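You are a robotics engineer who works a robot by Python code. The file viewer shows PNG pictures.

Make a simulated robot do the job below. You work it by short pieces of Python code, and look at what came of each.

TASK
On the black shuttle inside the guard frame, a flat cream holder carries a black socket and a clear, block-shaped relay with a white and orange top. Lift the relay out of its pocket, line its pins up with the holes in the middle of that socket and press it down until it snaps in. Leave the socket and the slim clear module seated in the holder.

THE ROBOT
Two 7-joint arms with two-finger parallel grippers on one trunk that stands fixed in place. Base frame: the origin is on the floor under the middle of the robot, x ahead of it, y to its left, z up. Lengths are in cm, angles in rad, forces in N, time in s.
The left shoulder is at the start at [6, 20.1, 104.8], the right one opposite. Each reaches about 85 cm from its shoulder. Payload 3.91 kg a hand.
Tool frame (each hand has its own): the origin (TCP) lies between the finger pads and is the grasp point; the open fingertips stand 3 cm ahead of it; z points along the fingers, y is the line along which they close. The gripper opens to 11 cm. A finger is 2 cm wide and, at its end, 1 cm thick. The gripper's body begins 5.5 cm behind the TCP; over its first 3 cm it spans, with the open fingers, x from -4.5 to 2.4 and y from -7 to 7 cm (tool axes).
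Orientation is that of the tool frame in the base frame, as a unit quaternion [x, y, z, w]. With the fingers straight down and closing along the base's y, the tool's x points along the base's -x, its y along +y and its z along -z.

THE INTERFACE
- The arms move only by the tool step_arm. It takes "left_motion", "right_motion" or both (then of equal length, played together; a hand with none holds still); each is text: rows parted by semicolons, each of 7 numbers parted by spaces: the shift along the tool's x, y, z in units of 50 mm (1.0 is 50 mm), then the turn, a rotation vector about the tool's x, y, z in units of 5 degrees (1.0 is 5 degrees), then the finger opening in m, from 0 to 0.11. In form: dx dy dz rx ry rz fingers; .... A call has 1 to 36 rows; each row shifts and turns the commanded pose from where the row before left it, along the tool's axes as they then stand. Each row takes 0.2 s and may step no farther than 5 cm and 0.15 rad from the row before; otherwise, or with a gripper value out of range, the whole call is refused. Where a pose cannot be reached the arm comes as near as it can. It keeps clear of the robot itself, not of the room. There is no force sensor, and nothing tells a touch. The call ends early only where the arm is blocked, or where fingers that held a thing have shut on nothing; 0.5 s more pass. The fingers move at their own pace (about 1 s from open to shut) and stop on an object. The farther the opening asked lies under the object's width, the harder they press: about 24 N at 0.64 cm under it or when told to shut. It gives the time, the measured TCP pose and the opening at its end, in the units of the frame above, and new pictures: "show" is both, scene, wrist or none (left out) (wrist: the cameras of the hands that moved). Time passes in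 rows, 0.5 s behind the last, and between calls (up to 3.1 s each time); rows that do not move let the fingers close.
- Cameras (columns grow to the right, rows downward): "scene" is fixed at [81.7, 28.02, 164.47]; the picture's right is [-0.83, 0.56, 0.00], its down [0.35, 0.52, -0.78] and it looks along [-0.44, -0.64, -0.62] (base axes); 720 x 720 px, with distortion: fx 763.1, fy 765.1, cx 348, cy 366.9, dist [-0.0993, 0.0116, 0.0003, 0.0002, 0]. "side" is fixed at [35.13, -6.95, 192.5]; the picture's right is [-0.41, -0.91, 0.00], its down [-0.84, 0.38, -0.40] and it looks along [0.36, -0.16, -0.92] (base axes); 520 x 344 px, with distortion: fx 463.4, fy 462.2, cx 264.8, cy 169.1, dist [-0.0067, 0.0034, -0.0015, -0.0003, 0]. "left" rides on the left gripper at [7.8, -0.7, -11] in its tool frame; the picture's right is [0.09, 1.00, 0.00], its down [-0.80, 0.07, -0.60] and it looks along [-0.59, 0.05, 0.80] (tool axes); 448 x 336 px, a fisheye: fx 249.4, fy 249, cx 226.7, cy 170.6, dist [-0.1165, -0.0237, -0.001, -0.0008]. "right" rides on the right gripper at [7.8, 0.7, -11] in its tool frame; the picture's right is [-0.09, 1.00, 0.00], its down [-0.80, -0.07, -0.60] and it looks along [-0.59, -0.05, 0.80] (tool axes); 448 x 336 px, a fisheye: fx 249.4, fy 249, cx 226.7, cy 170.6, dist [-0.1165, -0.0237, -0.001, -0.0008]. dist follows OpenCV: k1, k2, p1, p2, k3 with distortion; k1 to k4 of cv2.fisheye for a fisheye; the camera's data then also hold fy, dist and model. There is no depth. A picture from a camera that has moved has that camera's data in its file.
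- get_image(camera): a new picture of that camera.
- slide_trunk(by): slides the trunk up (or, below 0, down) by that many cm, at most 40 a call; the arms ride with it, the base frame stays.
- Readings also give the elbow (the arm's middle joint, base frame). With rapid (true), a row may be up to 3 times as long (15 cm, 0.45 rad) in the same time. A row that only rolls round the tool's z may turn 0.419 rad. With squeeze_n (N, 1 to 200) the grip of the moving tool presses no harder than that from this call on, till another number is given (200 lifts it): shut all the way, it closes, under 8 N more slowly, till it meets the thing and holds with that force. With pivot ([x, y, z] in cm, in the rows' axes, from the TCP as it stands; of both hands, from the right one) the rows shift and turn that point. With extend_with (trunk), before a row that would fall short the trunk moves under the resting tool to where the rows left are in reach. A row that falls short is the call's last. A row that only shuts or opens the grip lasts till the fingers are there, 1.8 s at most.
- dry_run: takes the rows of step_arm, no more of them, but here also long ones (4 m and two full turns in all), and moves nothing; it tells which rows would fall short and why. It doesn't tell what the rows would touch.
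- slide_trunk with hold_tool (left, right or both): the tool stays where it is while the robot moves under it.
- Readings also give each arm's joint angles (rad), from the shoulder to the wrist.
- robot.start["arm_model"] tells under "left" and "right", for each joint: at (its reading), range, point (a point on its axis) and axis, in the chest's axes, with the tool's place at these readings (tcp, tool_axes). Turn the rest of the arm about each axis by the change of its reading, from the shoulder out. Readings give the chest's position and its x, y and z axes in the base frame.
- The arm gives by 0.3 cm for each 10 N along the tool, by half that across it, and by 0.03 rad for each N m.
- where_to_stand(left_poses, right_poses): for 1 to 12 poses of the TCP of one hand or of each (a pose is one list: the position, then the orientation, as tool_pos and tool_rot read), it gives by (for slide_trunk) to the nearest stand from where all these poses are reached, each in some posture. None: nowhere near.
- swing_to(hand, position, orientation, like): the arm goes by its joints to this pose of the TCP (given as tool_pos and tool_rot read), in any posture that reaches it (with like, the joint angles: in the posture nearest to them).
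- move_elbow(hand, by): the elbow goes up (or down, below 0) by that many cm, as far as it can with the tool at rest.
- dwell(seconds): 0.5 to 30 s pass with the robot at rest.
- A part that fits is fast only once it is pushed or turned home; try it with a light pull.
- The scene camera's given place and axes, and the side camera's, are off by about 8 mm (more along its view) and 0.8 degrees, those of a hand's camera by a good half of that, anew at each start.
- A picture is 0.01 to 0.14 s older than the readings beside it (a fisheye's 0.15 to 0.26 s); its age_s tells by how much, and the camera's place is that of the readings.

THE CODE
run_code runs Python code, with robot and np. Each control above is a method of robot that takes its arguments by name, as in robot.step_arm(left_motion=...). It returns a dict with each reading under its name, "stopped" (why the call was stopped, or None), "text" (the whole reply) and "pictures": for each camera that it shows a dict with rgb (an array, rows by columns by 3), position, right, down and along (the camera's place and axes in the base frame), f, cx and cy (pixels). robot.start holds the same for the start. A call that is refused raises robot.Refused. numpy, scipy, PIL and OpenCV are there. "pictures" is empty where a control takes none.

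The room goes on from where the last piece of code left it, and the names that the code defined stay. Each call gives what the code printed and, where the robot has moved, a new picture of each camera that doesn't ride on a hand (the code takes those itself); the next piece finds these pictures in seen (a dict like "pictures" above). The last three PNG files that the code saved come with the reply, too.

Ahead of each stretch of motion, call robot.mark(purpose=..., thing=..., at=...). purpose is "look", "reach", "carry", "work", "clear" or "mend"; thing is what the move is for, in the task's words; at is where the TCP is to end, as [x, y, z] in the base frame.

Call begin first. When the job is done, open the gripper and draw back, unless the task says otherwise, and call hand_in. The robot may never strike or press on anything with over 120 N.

Request:
begin()

```text
The code runs in /workdir/runs/start0.
t: 0.0
left_tool_pos: [37.62, 2.2, 122.58]
left_tool_rot: [0.0, 1.0, 0.001, -0.001]
left_width: 11.01
left_joint angles: [-0.775, 0.372, -0.024, 1.248, -0.25, 1.759, 0.735]
left_elbow: [14.83, 23.17, 137.23]
right_tool_pos: [31.18, -32.0, 128.96]
right_tool_rot: [0.0, 1.0, 0.001, -0.001]
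right_width: 11.0
right_joint angles: [0.522, -0.119, 0.579, 1.258, -0.311, 1.984, -0.073]
right_elbow: [2.57, -29.6, 137.06]
trunk travel left (down, up): [-49.2, 9.8]
chest position: [0.03, -0.16, 104.71]
chest axes: [[1.0, 0.0002, -0.0011], [-0.0002, 1.0, 0.0006], [0.0011, -0.0006, 1.0]]
at 0 s; pictures: scene, side
```

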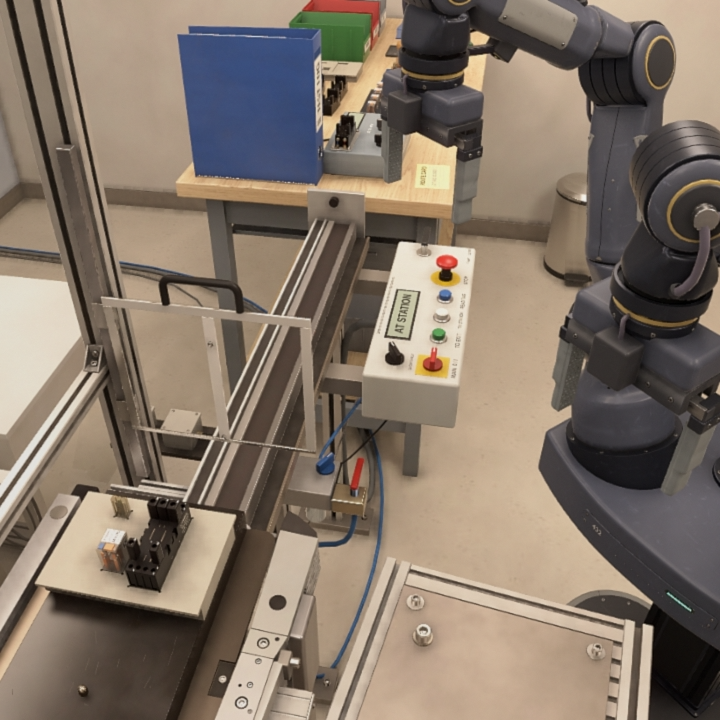

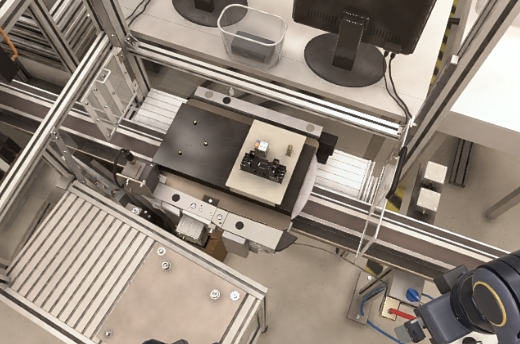

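```python
import numpy as np, cv2
from PIL import Image
s=robot.start
print(s.keys())
for k,v in s.items():
    if k not in('pictures',): print(k,v)
for k,p in s['pictures'].items():
    print(k,{a:b for a,b in p.items() if a!='rgb'})
def crop(img,x0,y0,x1,y1,sc,name):
    c=cv2.resize(img[y0:y1,x0:x1],None,fx=sc,fy=sc,interpolation=cv2.INTER_CUBIC)
    Image.fromarray(c).save(name)
crop(s['pictures']['scene']['rgb'],20,470,250,640,5,'a.png')
crop(s['pictures']['side']['rgb'],210,105,330,215,8,'b.png')
```

```text
dict_keys(['stopped', 'text', 't', 'left_tool_pos', 'left_tool_rot', 'left_width', 'left_joint angles', 'left_elbow', 'right_tool_pos', 'right_tool_rot', 'right_width', 'right_joint angles', 'right_elbow', 'trunk travel left (down, up)', 'chest position', 'chest axes', 'pictures', 'arm_model'])
stopped None
text t: 0.0
left_tool_pos: [37.62, 2.2, 122.58]
left_tool_rot: [0.0, 1.0, 0.001, -0.001]
left_width: 11.01
left_joint angles: [-0.775, 0.372, -0.024, 1.248, -0.25, 1.759, 0.735]
left_elbow: [14.83, 23.17, 137.23]
right_tool_pos: [31.18, -32.0, 128.96]
right_tool_rot: [0.0, 1.0, 0.001, -0.001]
right_width: 11.0
right_joint angles: [0.522, -0.119, 0.579, 1.258, -0.311, 1.984, -0.073]
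right_elbow: [2.57, -29.6, 137.06]
trunk travel left (down, up): [-49.2, 9.8]
chest position: [0.03, -0.16, 104.71]
chest axes: [[1.0, 0.0002, -0.0011], [-0.0002, 1.0, 0.0006], [0.0011, -0.0006, 1.0]]
t 0.0
left_tool_pos [37.62, 2.2, 122.58]
left_tool_rot [0.0, 1.0, 0.001, -0.001]
left_width 11.01
left_joint angles [-0.775, 0.372, -0.024, 1.248, -0.25, 1.759, 0.735]
left_elbow [14.83, 23.17, 137.23]
right_tool_pos [31.18, -32.0, 128.96]
right_tool_rot [0.0, 1.0, 0.001, -0.001]
right_width 11.0
right_joint angles [0.522, -0.119, 0.579, 1.258, -0.311, 1.984, -0.073]
right_elbow [2.57, -29.6, 137.06]
trunk travel left (down, up) [-49.2, 9.8]
chest position [0.03, -0.16, 104.71]
chest axes [[1.0, 0.0002, -0.0011], [-0.0002, 1.0, 0.0006], [0.0011, -0.0006, 1.0]]
arm_model {'left': {'at': [-0.77475, 0.37245, -0.02426, 1.24808, -0.24906, 1.75929, 0.73409], 'range': [[-2.25147, 2.25147], [-1.46608, 2.05949], [-2.56563, 2.56563], [0.03491, 2.6529], [-2.86234, 2.86234], [-2.00713, 2.00713], [-3.00197, 3.00197]], 'point': [[5.9, 14.68, -15.1], [5.88, 20.21, 0.02], [8.51, 21.03, 9.78], [14.64, 22.94, 32.55], [21.92, 16.37, 34.43], [37.39, 2.42, 38.43], [37.4, 2.42, 31.43]], 'axis': [[-0.001, 0.3435, 0.9392], [0.6999, 0.6711, -0.2447], [-0.2589, -0.0809, -0.9625], [0.6835, 0.6887, -0.2418], [-0.7293, 0.6577, -0.1885], [0.6696, 0.7427, 0.0003], [-0.0011, 0.0006, 1.0]], 'slides': [False, False, False, False, False, False, False], 'tcp': [37.42, 2.41, 17.93], 'tool_axes': [[-1.0, -0.0003, -0.0011], [-0.0003, 1.0, -0.0006], [0.0011, -0.0006, -1.0]]}, 'right': {'at': [0.52255, -0.11886, 0.5798, 1.25786, -0.31102, 1.98409, -0.07261], 'range': [[-2.25147, 2.25147], [-1.46608, 2.05949], [-2.56563, 2.56563], [0.03491, 2.6529], [-2.86234, 2.86234], [-2.00713, 2.00713], [-3.00197, 3.00197]], 'point':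 [[5.9, -14.57, -15.08], [5.88, -20.08, 0.04], [4.83, -22.96, 9.71], [2.38, -29.68, 32.26], [11.49, -30.34, 36.28], [30.86, -31.74, 44.82], [30.87, -31.75, 37.82]], 'axis': [[0.001, 0.3423, -0.9396], [0.4988, 0.8142, 0.2972], [-0.1038, -0.2843, 0.9531], [-0.0542, 0.9585, 0.28], [0.9129, -0.066, 0.4027], [0.0722, 0.9974, -0.0001], [0.0011, -0.0002, -1.0]], 'slides': [False, False, False, False, False, False, False], 'tcp': [30.88, -31.75, 24.32], 'tool_axes': [[-1.0, -0.0003, -0.0011], [-0.0003, 1.0, -0.0002], [0.0011, -0.0002, -1.0]]}}
scene {'position': array([ 81.7 ,  28.02, 164.47]), 'right': array([-0.8252,  0.5648,  0.    ]), 'down': array([ 0.3528,  0.5154, -0.781 ]), 'along': array([-0.4411, -0.6445, -0.6246]), 'f': 763.1, 'cx': 348.0, 'cy': 366.9, 'fy': 765.1, 'dist': array([-0.0993,  0.0116,  0.0003,  0.0002,  0.    ]), 'model': 'radial', 'age_s': 0.042}
right {'position': array([ 23.28, -31.32, 139.91]), 'right': array([8.790e-02, 9.962e-01, 1.000e-04]), 'down': array([ 0.8009, -0.0707,  0.5946]), 'along': array([ 0.5923, -0.0521, -0.8041]), 'f': 249.4, 'cx': 226.7, 'cy': 170.6, 'fy': 249.0, 'dist': array([-0.1165, -0.0237, -0.001 , -0.0008]), 'model': 'fisheye', 'age_s': 0.182}
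left {'position': array([ 29.77,   1.5 , 133.56]), 'right': array([-0.0892,  0.996 ,  0.001 ]), 'down': array([0.8005, 0.0711, 0.5952]), 'along': array([ 0.5927,  0.0538, -0.8036]), 'f': 249.4, 'cx': 226.7, 'cy': 170.6, 'fy': 249.0, 'dist': array([-0.1165, -0.0237, -0.001 , -0.0008]), 'model': 'fisheye', 'age_s': 0.207}
side {'position': array([ 35.13,  -6.95, 192.5 ]), 'right': array([-0.4084, -0.9128,  0.    ]), 'down': array([-0.8385,  0.3751, -0.3953]), 'along': array([ 0.3609, -0.1614, -0.9185]), 'f': 463.4, 'cx': 264.8, 'cy': 169.1, 'fy': 462.2, 'dist': array([-0.0067,  0.0034, -0.0015, -0.0003,  0.    ]), 'model': 'radial', 'age_s': 0.046}
at 0 s; pictures: a.png, b.png
```

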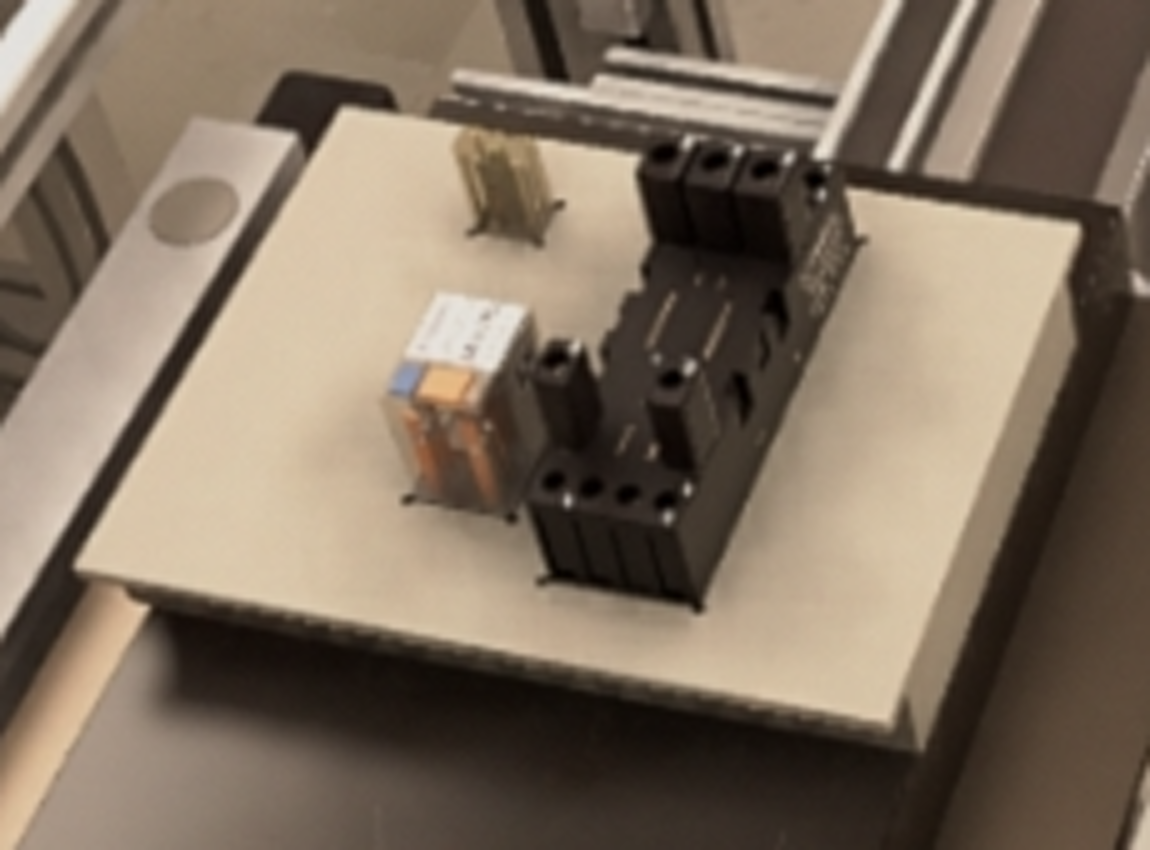

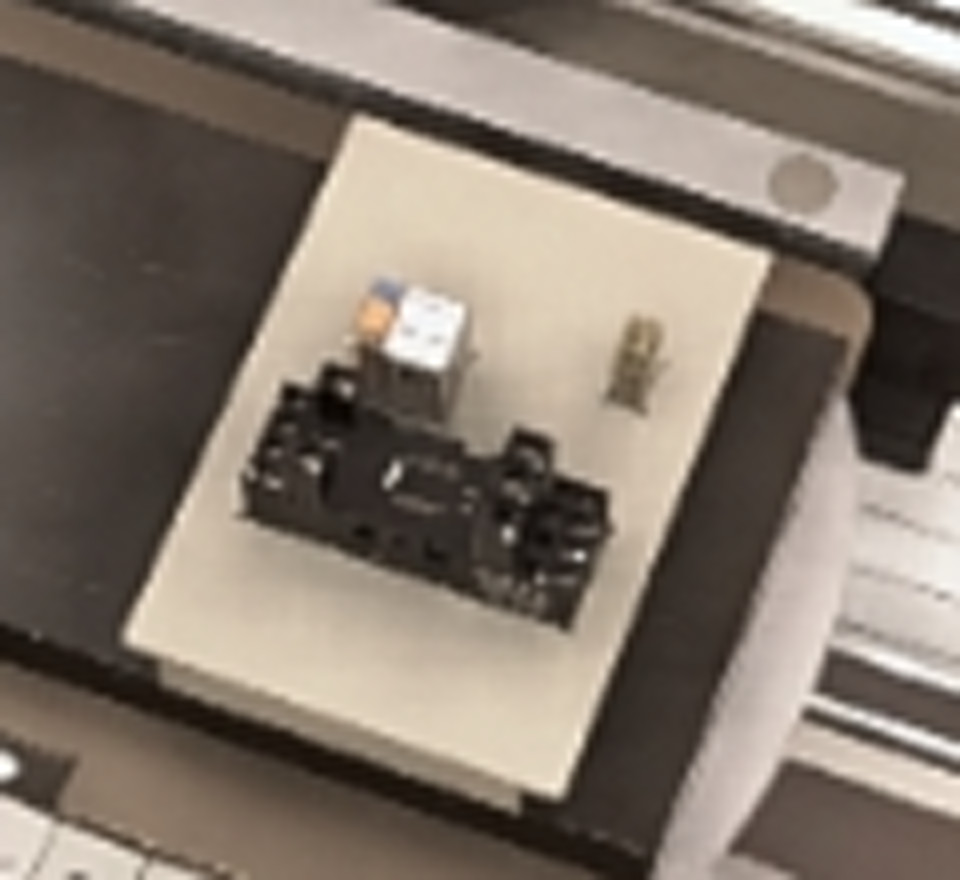

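```python
from scipy.spatial.transform import Rotation as Rot
def Kof(p): return np.array([[p['f'],0,p['cx']],[0,p.get('fy',p['f']),p['cy']],[0,0,1.]])
def Rof(p):
    R=np.array([p['right'],p['down'],p['along']]).T
    u,_,vt=np.linalg.svd(R); return u@vt
def ray(p,uv):
    uv=np.array(uv,float).reshape(-1,1,2)
    if p['model']=='fisheye': n=cv2.fisheye.undistortPoints(uv,Kof(p),np.array(p['dist'],float))
    else: n=cv2.undistortPoints(uv,Kof(p),np.array(p['dist'],float))
    n=n.reshape(-1,2); d=np.c_[n,np.ones(len(n))]@Rof(p).T
    d/=np.linalg.norm(d,axis=1)[:,None]
    return d[0] if len(d)==1 else d
def proj(p,X):
    X=np.array(X,float).reshape(-1,3); c=(X-p['position'])@Rof(p)
    if p['model']=='fisheye': uv,_=cv2.fisheye.projectPoints(c.reshape(-1,1,3),np.zeros(3),np.zeros(3),Kof(p),np.array(p['dist'],float))
    else: uv,_=cv2.projectPoints(c,np.zeros(3),np.zeros(3),Kof(p),np.array(p['dist'],float))
    uv=uv.reshape(-1,2); return uv[0] if len(uv)==1 else uv
def tri(*obs):
    A=np.zeros((3,3));b=np.zeros(3)
    for p,uv in obs:
        d=ray(p,uv);M=np.eye(3)-np.outer(d,d);A+=M;b+=M@p['position']
    X=np.linalg.solve(A,b)
    e=[np.linalg.norm(np.cross(X-p['position'],ray(p,uv))) for p,uv in obs]
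    return X.round(2),np.round(e,2)
def onz(p,uv,z):
    d=ray(p,uv); return p['position']+d*(z-p['position'][2])/d[2]
P0=s['pictures'];sc=P0['scene'];sd=P0['side']
A=lambda u,v:(20+(u+.5)/5-.5,470+(v+.5)/5-.5)
B=lambda u,v:(210+(u+.5)/8-.5,105+(v+.5)/8-.5)
pairs={'hFL':(A(77,570),B(355,115)),'hFR':(A(343,108),B(772,256)),'hNR':(A(1080,225),B(562,797)),'hNL':(A(893,725),B(123,641)),
'white':(A(470,333),B(424,328)),'orange':(A(447,384),B(374,315)),'module':(A(497,145),B(643,330)),'sockNL':(A(700,607),B(243,517)),'sockNR':(A(862,240),B(570,628))}
for k,(a,b) in pairs.items(): print(k,*tri((sc,a),(sd,b)))
Image.fromarray(cv2.resize(P0['left']['rgb'],None,fx=2.5,fy=2.5,interpolation=cv2.INTER_CUBIC)).save('a.png')
Image.fromarray(cv2.resize(P0['right']['rgb'],None,fx=2.5,fy=2.5,interpolation=cv2.INTER_CUBIC)).save('b.png')
Image.fromarray(cv2.resize(P0['side']['rgb'],None,fx=2.5,fy=2.5,interpolation=cv2.INTER_CUBIC)).save('c.png')
```

```text
hFL [ 82.43 -25.44 102.49] [0.14 0.14]
hFR [ 73.73 -34.03 102.64] [0.1 0.1]
hNR [ 61.87 -22.2  102.64] [0.2 0.2]
hNL [ 70.5  -13.59 102.39] [0.22 0.22]
white [ 74.12 -23.84 105.8 ] [0.16 0.16]
orange [ 74.96 -22.79 105.9 ] [0.15 0.15]
module [ 71.86 -29.05 105.1 ] [0.37 0.37]
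sockNL [ 72.45 -17.84 102.58] [0.16 0.16]
sockNR [ 65.93 -24.3  102.79] [0.23 0.23]
at 0 s; pictures: a.png, b.png, c.png
```

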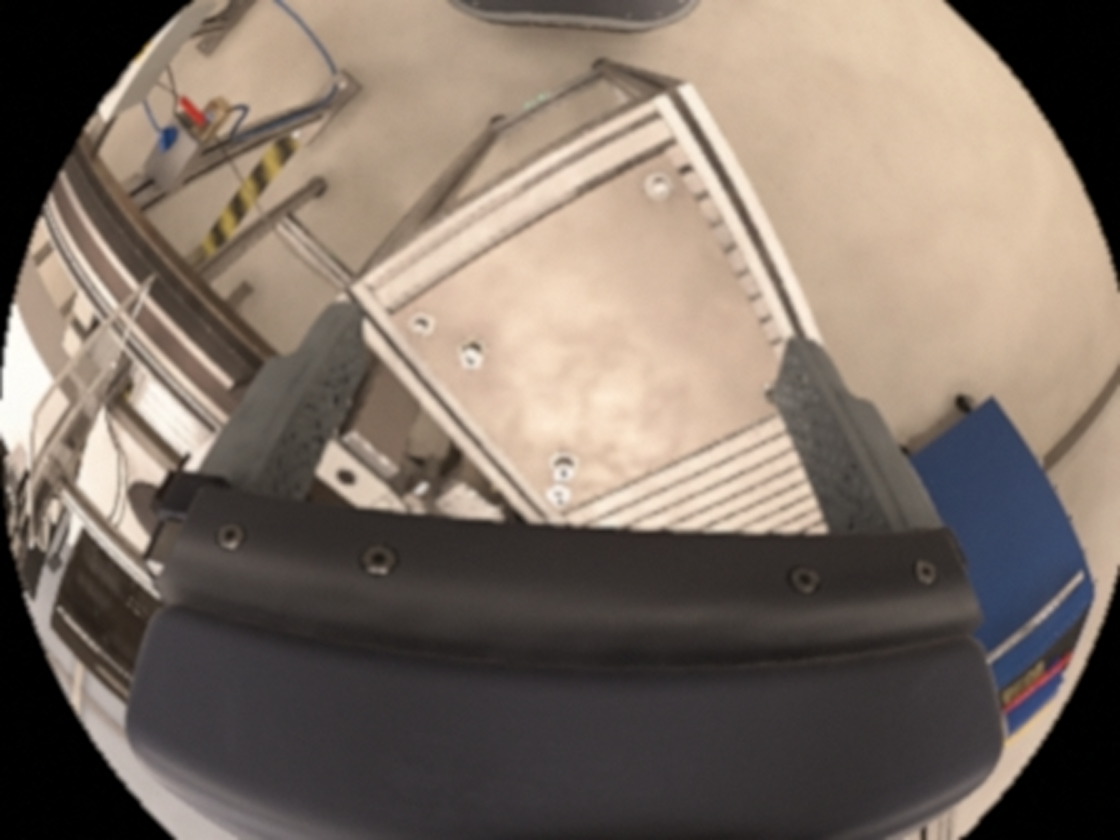

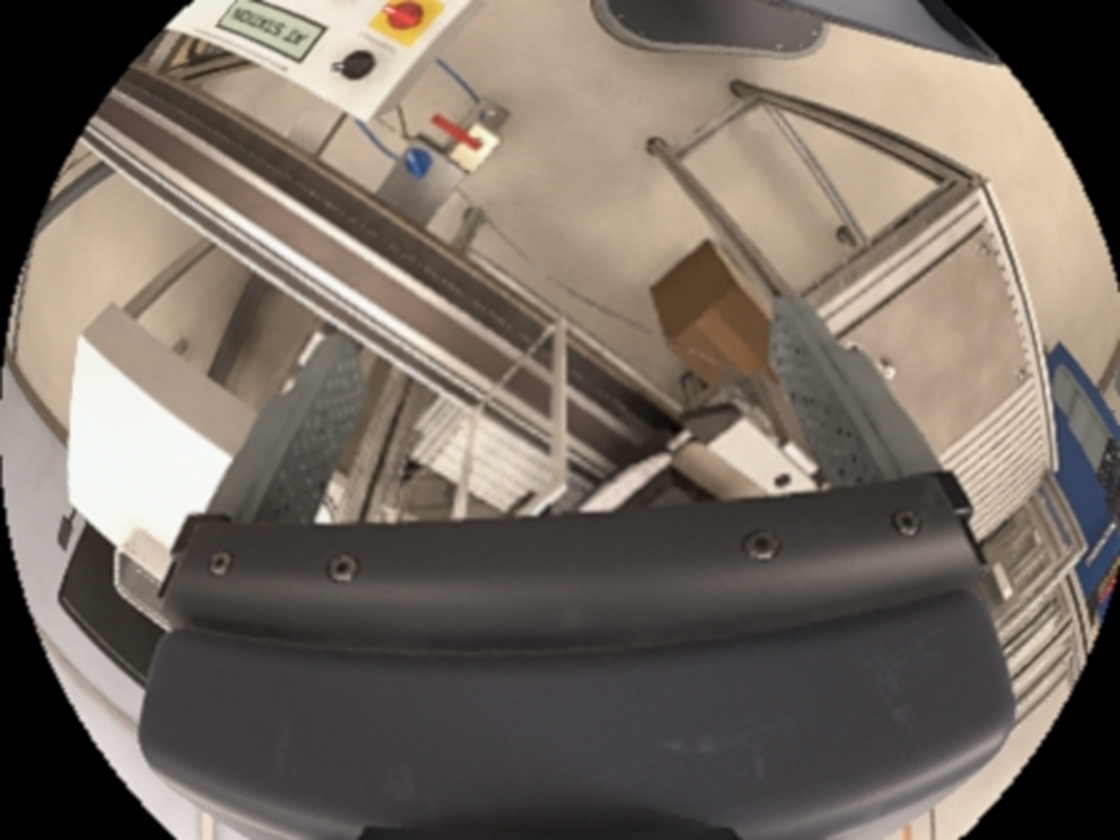

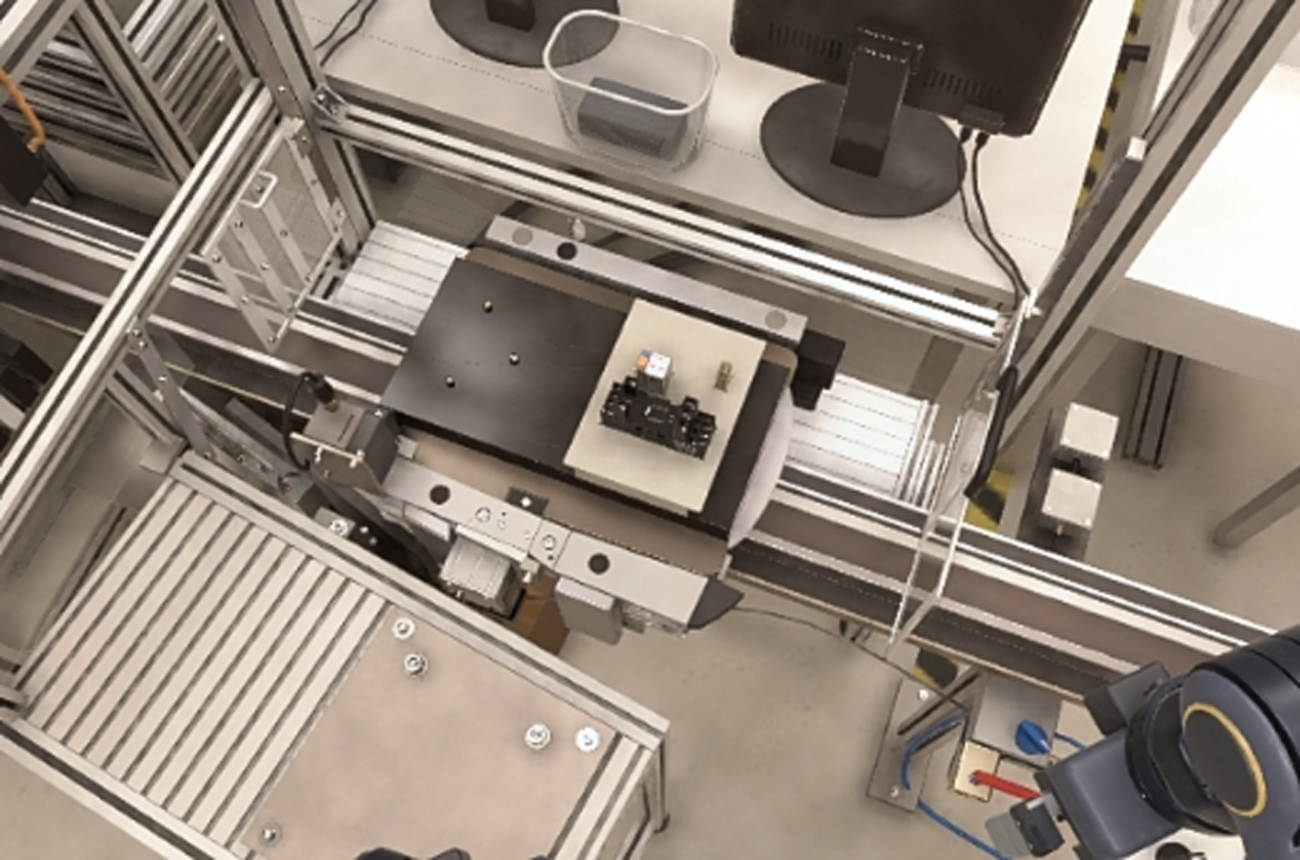

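```python
C=lambda u,v:((u+.5)/2.5-.5,(v+.5)/2.5-.5)
U=np.array([1,1,0])/2**.5; V=np.array([1,-1,0])/2**.5; Z=np.array([0,0,1.])
O=np.array([72.1,-23.8,0])
uvz=lambda X:np.round([(X-O)@U,(X-O)@V,X[2]],2)
for k,(a,b) in pairs.items(): print(k,uvz(tri((sc,a),(sd,b))[0]))
rp=P0['right']
for k,obs in {'gate top near':[(sc,(309,321)),(sd,C(940,592))],'gate bot near':[(sc,(315,451)),(sd,C(893,640)),(rp,C(560,320))],'gate top far':[(sc,(103,299)),(sd,C(1030,298))],
  'handle near':[(sc,(237,286)),(sd,C(985,478))],'handle far':[(sc,(164,281)),(sd,C(1013,372))],'rail end':[(sc,(95,375)),(sd,C(1000,325))],'front dot':[(sc,(278,602)),(sd,C(598,563)),(rp,C(783,481))],
  'back dot':[(sc,A(192,211)),(sd,B(803,186))],'bolt':[(sc,(415,601)),(sd,C(587,739)),(P0['left'],C(421,323))]}.items():
    X,e=tri(*obs);print(k,X,e,uvz(X))
crop(sc['rgb'],85,485,205,605,9,'a.png')
crop(sd['rgb'],232,132,300,190,16,'b.png')
crop(sc['rgb'],0,200,400,720,2,'c.png')
```

```text
hFL [  6.14   8.46 102.49]
hFR [ -6.08   8.39 102.64]
hNR [ -6.1   -8.37 102.64]
hNL [  6.09  -8.35 102.39]
white [  1.4    1.46 105.8 ]
orange [  2.74   1.31 105.9 ]
module [ -3.88   3.54 105.1 ]
sockNL [  4.46  -3.97 102.58]
sockNR [ -4.72  -4.01 102.79]
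gate top near [ 46.01 -32.45 115.17] [0.35 0.35] [-24.56 -12.33 115.17]
gate bot near [ 46.2  -33.55  94.09] [1.2  1.11 0.41] [-25.21 -11.42  94.09]
gate top far [ 63.5  -50.34 114.94] [0.2 0.2] [-24.85  12.69 114.94]
handle near [ 51.42 -38.25 118.61] [0.08 0.08] [-24.84  -4.41 118.61]
handle far [ 57.64 -44.24 118.41] [0.09 0.09] [-24.68   4.23 118.41]
rail end [ 66.38 -52.99 103.03] [0.5 0.5] [-24.69  16.6  103.03]
front dot [ 62.5  -13.55  97.73] [0.5  0.39 0.47] [  0.46 -14.04  97.73]
back dot [ 77.2  -37.1   98.47] [0.09 0.09] [-5.8  13.01 98.47]
bolt [49.72 -6.78 95.71] [0.31 0.34 0.19] [ -3.79 -27.86  95.71]
at 0 s; pictures: a.png, b.png, c.png
```

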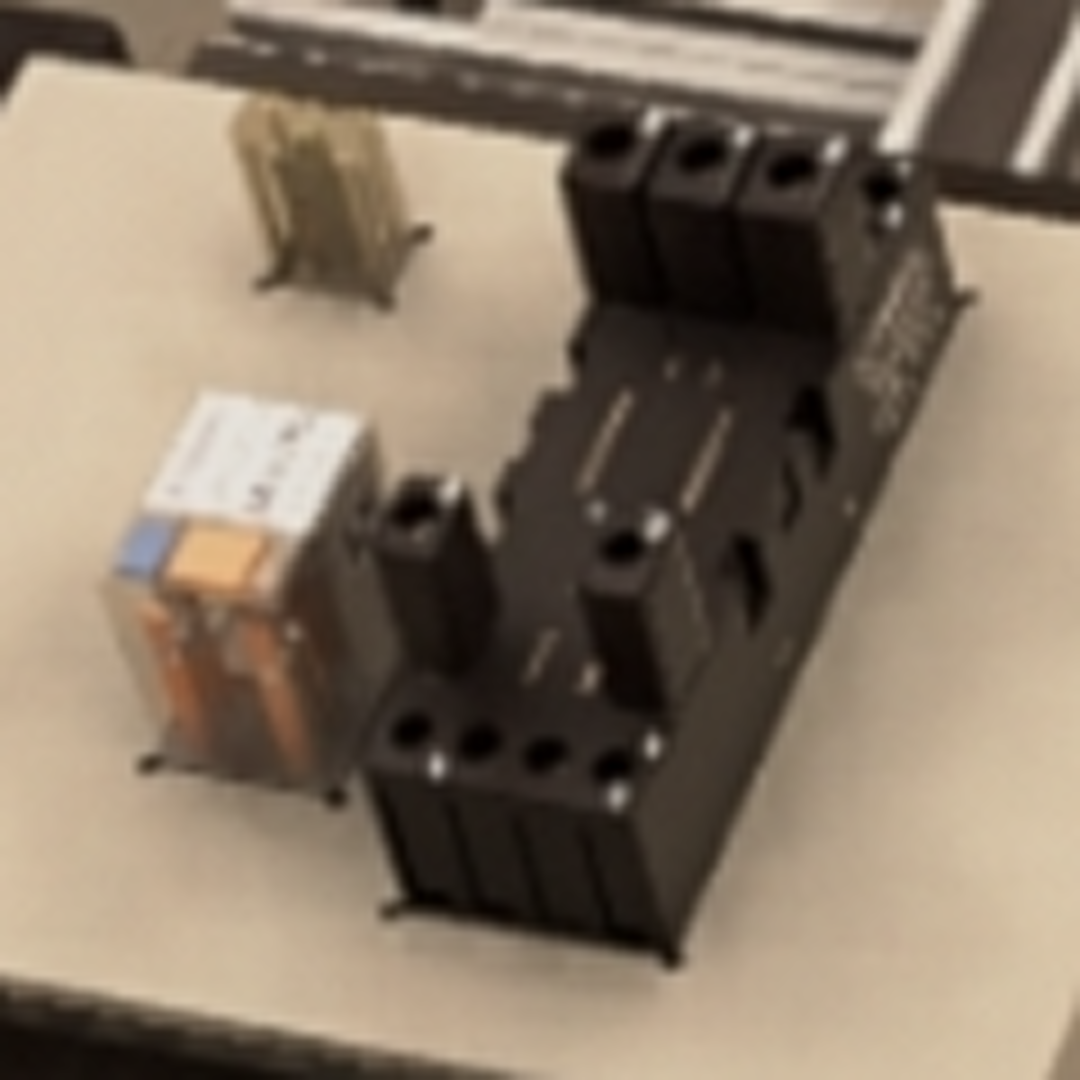

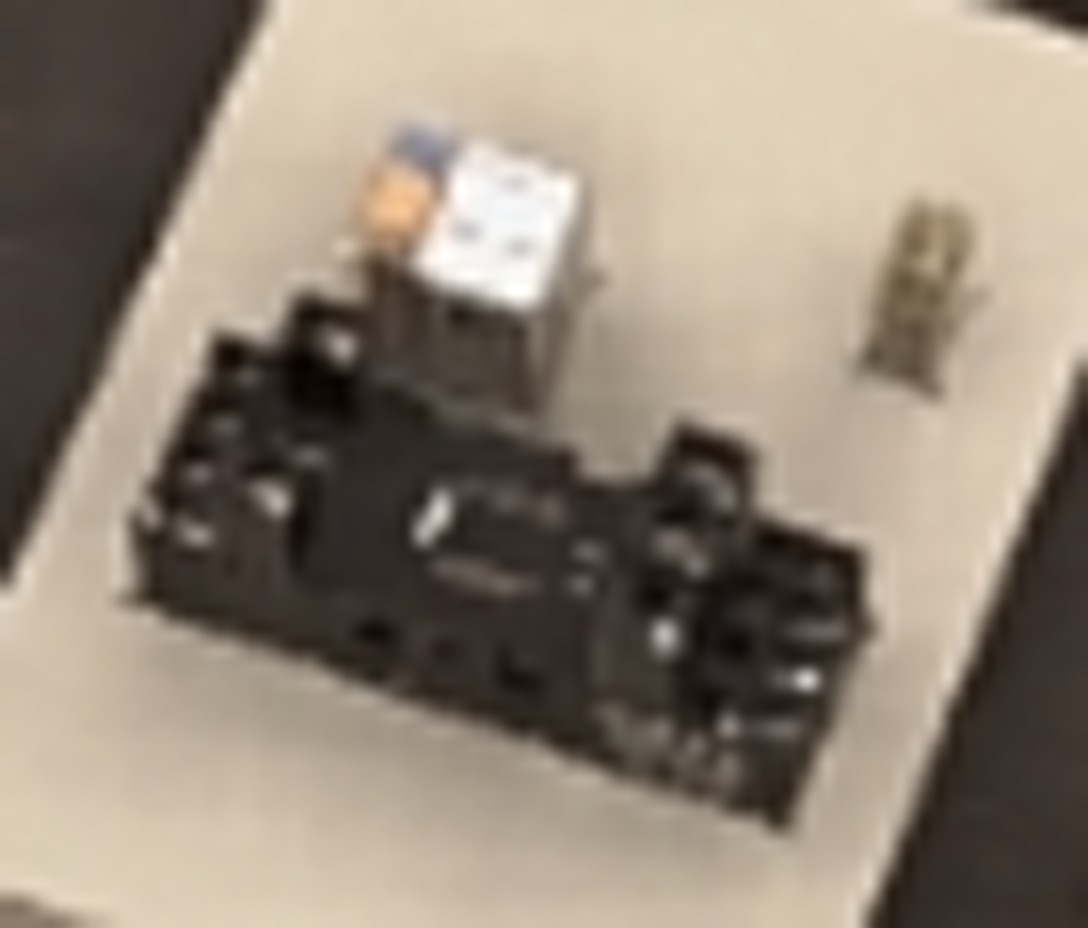

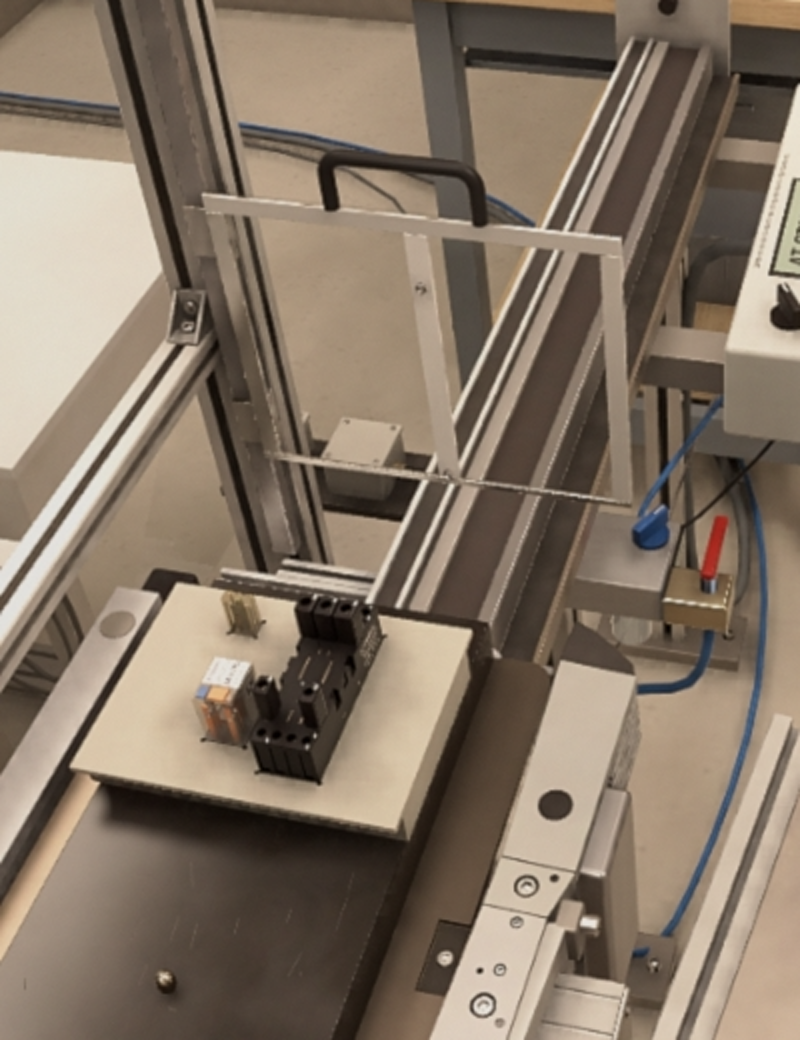

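```python
D=lambda u,v:(85+(u+.5)/9-.5,485+(v+.5)/9-.5)
E=lambda u,v:(232+(u+.5)/16-.5,132+(v+.5)/16-.5)
def onv(p,uv,v):
    d=ray(p,uv); return p['position']+d*(v-(p['position']-O)@V)/(d@V)
def onu(p,uv,u):
    d=ray(p,uv); return p['position']+d*(u-(p['position']-O)@U)/(d@U)
W=lambda u,v,z:O+U*u+V*v+Z*z
for k,a in {'s1':D(390,910),'s2':D(675,958),'s3':D(966,297),'r1':D(149,765),'r2':D(338,796),'m1':D(265,286),'m2':D(385,300),'m3':D(421,234)}.items(): print(k,uvz(onz(sc,a,102.55)))
print('r far',uvz(onz(sd,E(595,277),102.55)))
for k,a,b in [('towerN',D(622,547),E(272,497)),('towerF',D(412,510),E(330,335)),('slot N mid',D(706,460),E(483,577)),('slot F mid',D(606,440),E(512,500)),('coilN',D(712,372),E(582,585)),('coilF',D(673,366),E(590,550)),
   ('white a',D(205,394),E(475,143)),('white b',D(362,415),E(582,178)),('white c',D(303,535),E(532,307)),('white d',D(145,512),E(412,268)),('bigtower F',D(610,142),E(708,452))]:
    X,e=tri((sc,a),(sd,b));print(k,uvz(X),e)
def toolR(mode,th):
    th=np.radians(th)
    if mode=='A': z=V*np.sin(th)-Z*np.cos(th); y=U
    else: z=U*np.sin(th)-Z*np.cos(th); y=-V
    return np.array([np.cross(y,z),y,z]).T
for mode in 'AB':
  for th in (0,10,15,20,25,30,40):
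    q=list(Rot.from_matrix(toolR(mode,th)).as_quat())
    try:
        r=robot.where_to_stand(right_poses=[list(W(1.8,1.4,107))+q,list(W(1.8,1.4,112))+q,list(W(0,-2.5,108))+q])
        print(mode,th,r['text'])
    except Exception as e: print(mode,th,e)
```

```text
s1 [  4.52  -0.86 102.55]
s2 [  4.47  -4.12 102.55]
s3 [ -4.85  -4.14 102.55]
r1 [  3.28   2.52 102.55]
r2 [  3.24   0.29 102.55]
m1 [ -3.37   4.04 102.55]
m2 [ -3.46   2.56 102.55]
m3 [ -4.49   2.54 102.55]
r far [  0.49   2.86 102.55]
towerN [  2.5   -3.5  106.92] [0.02 0.02]
towerF [  2.61  -1.21 107.1 ] [0.03 0.03]
slot N mid [ -0.12  -3.01 105.13] [0.16 0.16]
slot F mid [-9.0000e-02 -1.8700e+00  1.0522e+02] [0.14 0.14]
coilN [ -1.33  -2.62 105.07] [0.14 0.14]
coilF [ -1.27  -2.18 105.16] [0.16 0.16]
white a [  1.77   1.65 107.42] [0.21 0.21]
white b [  0.47   1.46 106.02] [0.99 0.99]
white c [  0.89   1.48 103.89] [0.05 0.05]
white d [  2.38   1.48 105.71] [0.73 0.73]
bigtower F [ -2.51  -1.29 107.31] [0.18 0.18]
A 0 by: None
A 10 by: None
A 15 by: None
A 20 by: None
A 25 by: None
A 30 by: None
A 40 by: None
B 0 by: None
B 10 by: None
B 15 by: None
B 20 by: None
B 25 by: None
B 30 by: None
B 40 by: None
at 0 s; pictures: scene, side
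```

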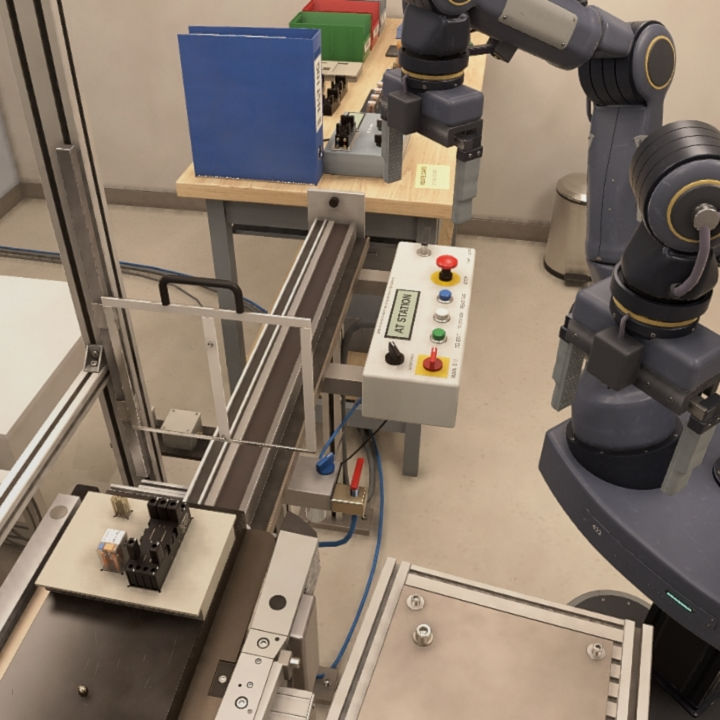

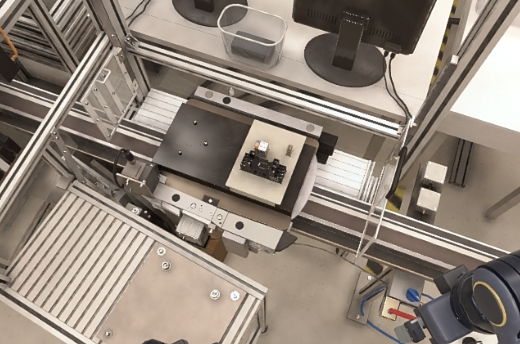

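```python
for k,a,b in [('white a',D(205,394),E(582,178)),('white b',D(362,415),E(532,307)),('white c',D(303,535),E(412,268)),('white d',D(145,512),E(475,143))]:
    X,e=tri((sc,a),(sd,b));print(k,uvz(X),e)
from scipy.optimize import least_squares
AM=s['arm_model']
def fk(hand,q,chest):
    m=AM[hand];R=np.eye(3);t=np.zeros(3);pts=[]
    for i in range(7):
        p=np.array(m['point'][i]);a=np.array(m['axis'][i]);a=a/np.linalg.norm(a)
        pts.append(R@p+t+chest)
        Ri=Rot.from_rotvec(a*(q[i]-m['at'][i])).as_matrix()
        t=R@(p-Ri@p)+t;R=R@Ri
    return R@np.array(m['tcp'])+t+chest,R@np.array(m['tool_axes']).T,np.array(pts)
def ik(hand,X,Rt,chest,q0=None,w=0.02):
    m=AM[hand];rg=np.array(m['range']);q0=np.array(m['at'] if q0 is None else q0)
    def f(q):
        p,R,_=fk(hand,q,chest);return np.r_[p-X,30*Rot.from_matrix(R@Rt.T).as_rotvec(),w*(q-q0)]
    r=least_squares(f,q0,bounds=(rg[:,0],rg[:,1]));return r.x,np.linalg.norm(r.fun[:6])
ch0=np.array(s['chest position'])
for e in (0.035,0.2,0.3,0.5,0.7):
    q=np.array(AM['right']['at']);q[3]=e;pts=fk('right',q,ch0)[2];print(e,np.linalg.norm(pts[5]-pts[1]))
for dz in (0,9):
 for mode in 'AB':
  for th in (15,20,25,30,40,50):
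    q,e=ik('right',W(1.8,1.4,110),toolR(mode,th),ch0+Z*dz);pts=fk('right',q,ch0+Z*dz)[2]
    print(dz,mode,th,q.round(2),round(e,2),uvz(pts[3]),uvz(pts[5]))
```

```text
white a [  0.6    2.48 105.79] [0.17 0.17]
white b [  0.56   0.57 105.8 ] [0.1 0.1]
white c [  2.21   0.56 105.79] [0.1 0.1]
white d [  2.13   2.55 105.6 ] [0.17 0.17]
0.035 64.98628732975557
0.2 64.67249135085652
0.3 64.26829537156227
0.5 62.980221445559124
0.7 61.0640217867285
0 A 15 [-0.13  1.21  0.68  0.03 -1.24  1.68  0.76] 3.64 [-22.26 -26.96 117.31] [ -1.14  -6.86 128.39]
0 A 20 [-0.15  1.22  0.53  0.03 -1.15  1.64  0.77] 2.56 [-21.8  -27.41 117.29] [ -0.3   -7.64 128.23]
0 A 25 [-0.17  1.23  0.36  0.03 -1.04  1.59  0.78] 1.49 [-21.32 -27.87 117.22] [  0.56  -8.41 127.96]
0 A 30 [-0.18  1.24  0.15  0.03 -0.91  1.55  0.79] 0.43 [-20.82 -28.35 117.08] [  1.44  -9.17 127.57]
0 A 40 [-0.19  1.05  0.09  0.49 -1.01  1.3   1.05] 0.0 [-24.25 -28.63 122.45] [  1.8  -11.78 125.7 ]
0 A 50 [-0.2   0.98  0.11  0.73 -1.25  1.18  1.27] 0.0 [-25.74 -28.93 124.31] [  1.8  -14.31 123.17]
0 B 15 [-0.02  1.18  0.95  0.03 -1.11  1.69 -0.82] 3.94 [-25.02 -24.46 117.13] [ -6.36  -2.09 128.31]
0 B 20 [ 0.    1.17  0.88  0.03 -0.97  1.65 -0.83] 2.96 [-25.51 -24.05 117.07] [ -7.29  -1.26 128.1 ]
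0 B 25 [ 0.02  1.17  0.79  0.03 -0.81  1.61 -0.84] 1.98 [-25.99 -23.65 116.94] [ -8.21  -0.42 127.78]
0 B 30 [ 0.04  1.17  0.67  0.03 -0.61  1.57 -0.86] 1.03 [-26.45 -23.24 116.77] [ -9.12   0.44 127.33]
0 B 40 [ 0.19  1.05  0.62  0.35 -0.38  1.32 -0.85] 0.0 [-31.61 -21.32 118.82] [-11.37   1.39 125.71]
0 B 50 [ 0.34  0.98  0.75  0.62 -0.32  1.08 -0.88] 0.0 [-36.4  -19.87 119.34] [-13.9    1.4  123.18]
9 A 15 [-0.08  1.33  0.42  0.03 -0.96  1.59  0.78] 1.38 [-21.26 -26.09 122.29] [  0.64  -5.06 129.42]
9 A 20 [-0.1   1.34  0.2   0.03 -0.81  1.55  0.8 ] 0.33 [-20.75 -26.59 122.24] [  1.52  -5.88 129.17]
9 A 25 [-0.1   1.21  0.13  0.33 -0.81  1.38  0.93] 0.0 [-22.74 -26.36 126.05] [  1.8   -7.27 128.58]
9 A 30 [-0.11  1.14  0.11  0.51 -0.89  1.27  1.04] 0.0 [-23.87 -26.58 128.19] [  1.8   -8.85 127.75]
9 A 40 [-0.13  1.07  0.1   0.74 -1.1   1.12  1.25] 0.0 [-24.94 -27.15 130.39] [  1.8  -11.78 125.7 ]
9 A 50 [-0.13  1.04  0.14  0.89 -1.39  1.07  1.49] 0.0 [-25.51 -27.16 131.05] [  1.8  -14.31 123.17]
9 B 15 [ 0.03  1.29  0.68  0.03 -0.83  1.6  -0.85] 1.69 [-24.15 -23.5  122.15] [ -4.75  -0.16 129.35]
9 B 20 [ 0.05  1.29  0.55  0.03 -0.63  1.56 -0.87] 0.74 [-24.64 -23.1  122.05] [ -5.73   0.71 129.06]
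9 B 25 [ 0.1   1.23  0.48  0.17 -0.48  1.45 -0.86] 0.0 [-26.73 -22.07 123.32] [ -6.86   1.39 128.58]
9 B 30 [ 0.19  1.14  0.56  0.41 -0.47  1.29 -0.83] 0.0 [-30.26 -20.75 125.12] [ -8.44   1.39 127.76]
9 B 40 [ 0.33  1.07  0.67  0.65 -0.42  1.06 -0.86] 0.0 [-34.77 -19.23 125.86] [-11.37   1.39 125.71]
9 B 50 [ 0.46  1.06  0.8   0.8  -0.36  0.88 -0.94] 0.0 [-38.24 -18.02 125.  ] [-13.9    1.4  123.18]
at 0 s; pictures: none, as the robot has not moved
```

```python
def rows_between(X0,R0,X1,R1,g,n=1):
    out=[];rv=Rot.from_matrix(R0.T@R1).as_rotvec()/n;R=R0.copy()
    for i in range(n):
        d=R.T@(X1-X0)/n/5; out.append(' '.join('%.5f'%x for x in [*d,*(np.degrees(rv)/5),g])); R=R@Rot.from_rotvec(rv).as_matrix()
    return ';'.join(out)
X0=np.array(s['right_tool_pos']);R0=Rot.from_quat(s['right_tool_rot']).as_matrix()
pose=lambda X,R:[float(x) for x in list(X)+list(Rot.from_matrix(R).as_quat())]
print(robot.where_to_stand(right_poses=[pose(X0,R0)])['text'])
for mode,th in [('A',30),('A',40),('A',45),('A',50),('A',60),('B',30),('B',40),('B',50)]:
    print(mode,th,robot.where_to_stand(right_poses=[pose(W(1.8,1.4,107),toolR(mode,th))])['text'])
    print(robot.dry_run(right_motion=rows_between(X0,R0,W(1.8,1.4,107),toolR(mode,th),0.05))['text'])
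```

```text
by: 0.0
A 30 by: None
every row is in reach
A 40 by: None
every row is in reach
A 45 by: 0.0
every row is in reach
A 50 by: 0.0
every row is in reach
A 60 by: 0.0
every row is in reach
B 30 by: None
every row is in reach
B 40 by: None
every row is in reach
B 50 by: 0.0
every row is in reach
at 0 s; pictures: scene, side
```

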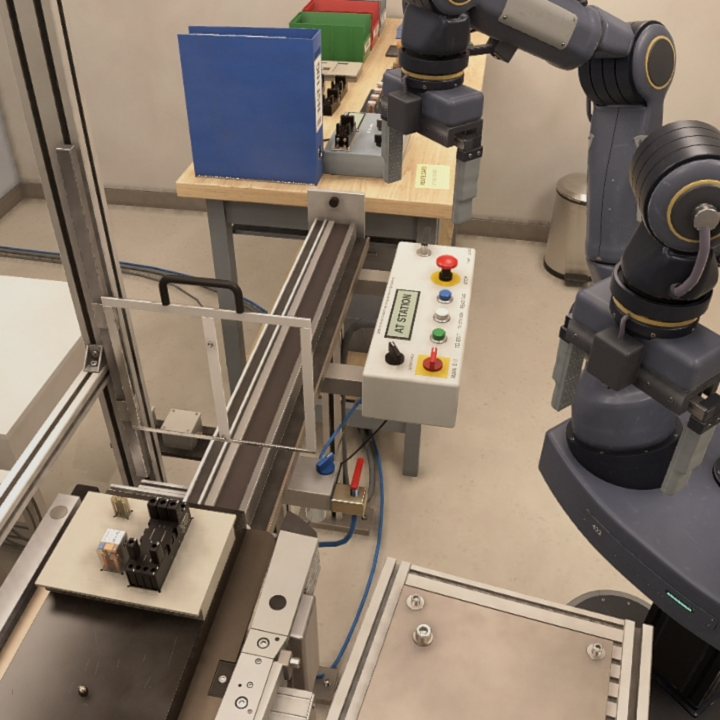

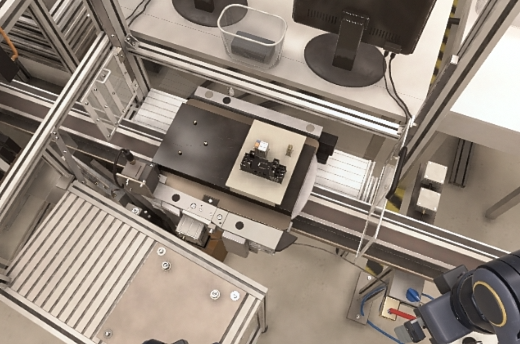

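```python
crop(sc['rgb'],365,100,505,235,7,'a.png')
crop(sc['rgb'],540,300,720,505,5,'b.png')
# finger model overlay in the right hand camera
def overlay(p,pts,box,k,name,lines=(),gamma=1.0):
    x0,y0,x1,y1=box
    im=cv2.resize(p['rgb'][y0:y1,x0:x1],None,fx=k,fy=k,interpolation=cv2.INTER_CUBIC)
    if gamma!=1: im=(255*(im/255.)**gamma).astype(np.uint8)
    im=np.ascontiguousarray(im)
    f=lambda X:tuple(int(round(a)) for a in ((proj(p,X)-[x0,y0]+.5)*k-.5))
    for X in pts: cv2.circle(im,f(X),3,(255,0,0),-1)
    for a,b in lines: cv2.line(im,f(a),f(b),(0,255,0),1,cv2.LINE_AA)
    if name: Image.fromarray(im).save(name)
    return im
pts=[X0+R0@np.array([x,y,z]) for x in(-1,1) for y in(-6.5,-5.5,5.5,6.5) for z in (3,1.5,0,-3)]
overlay(rp,pts,(60,100,400,230),4,'c.png');
for th in (20,22,25,28):
  for z in (107,111):
    print(th,z,robot.dry_run(right_motion=rows_between(X0,R0,W(1.8,0.5,z),toolR('A',th),0.05))['text'])
```

```text
20 107 right hand would fall short: row 1 (row 1: joint 4 at its end (1 is at the shoulder); short by 1.8 cm and 0.035 rad; the last pose is in reach with the trunk moved by 5.0 cm; with extend_with the robot looks for a place from which the rows are in reach)
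20 111 right hand would fall short: row 1 (row 1: joint 4 at its end (1 is at the shoulder); short by 4.1 cm and 0.07 rad; no clear posture reaches the last pose from here; it does with the tool turned by [-0.017, -0.506, 0.122] rad about the base axes; with extend_with the robot looks for a place from which the rows are in reach)
22 107 right hand would fall short: row 1 (row 1: joint 4 at its end (1 is at the shoulder); short by 1.0 cm and 0.017 rad; the last pose is in reach with the trunk moved by 5.0 cm; with extend_with the robot looks for a place from which the rows are in reach)
22 111 right hand would fall short: row 1 (row 1: joint 4 at its end (1 is at the shoulder); short by 3.2 cm and 0.052 rad; no clear posture reaches the last pose from here; it does with the tool turned by [0.349, -0.349, 0.192] rad about the base axes; with extend_with the robot looks for a place from which the rows are in reach)
25 107 every row is in reach
25 111 right hand would fall short: row 1 (row 1: joint 4 at its end (1 is at the shoulder); short by 2.0 cm and 0.035 rad; the last pose is in reach with the trunk moved by 5.0 cm; with extend_with the robot looks for a place from which the rows are in reach)
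28 107 every row is in reach
28 111 right hand would fall short: row 1 (row 1: joint 4 at its end (1 is at the shoulder); short by 0.8 cm and 0.017 rad; the last pose is in reach with the trunk moved by 5.0 cm; with extend_with the robot looks for a place from which the rows are in reach)
at 0 s; pictures: scene, side, a.png, b.png, c.png
```

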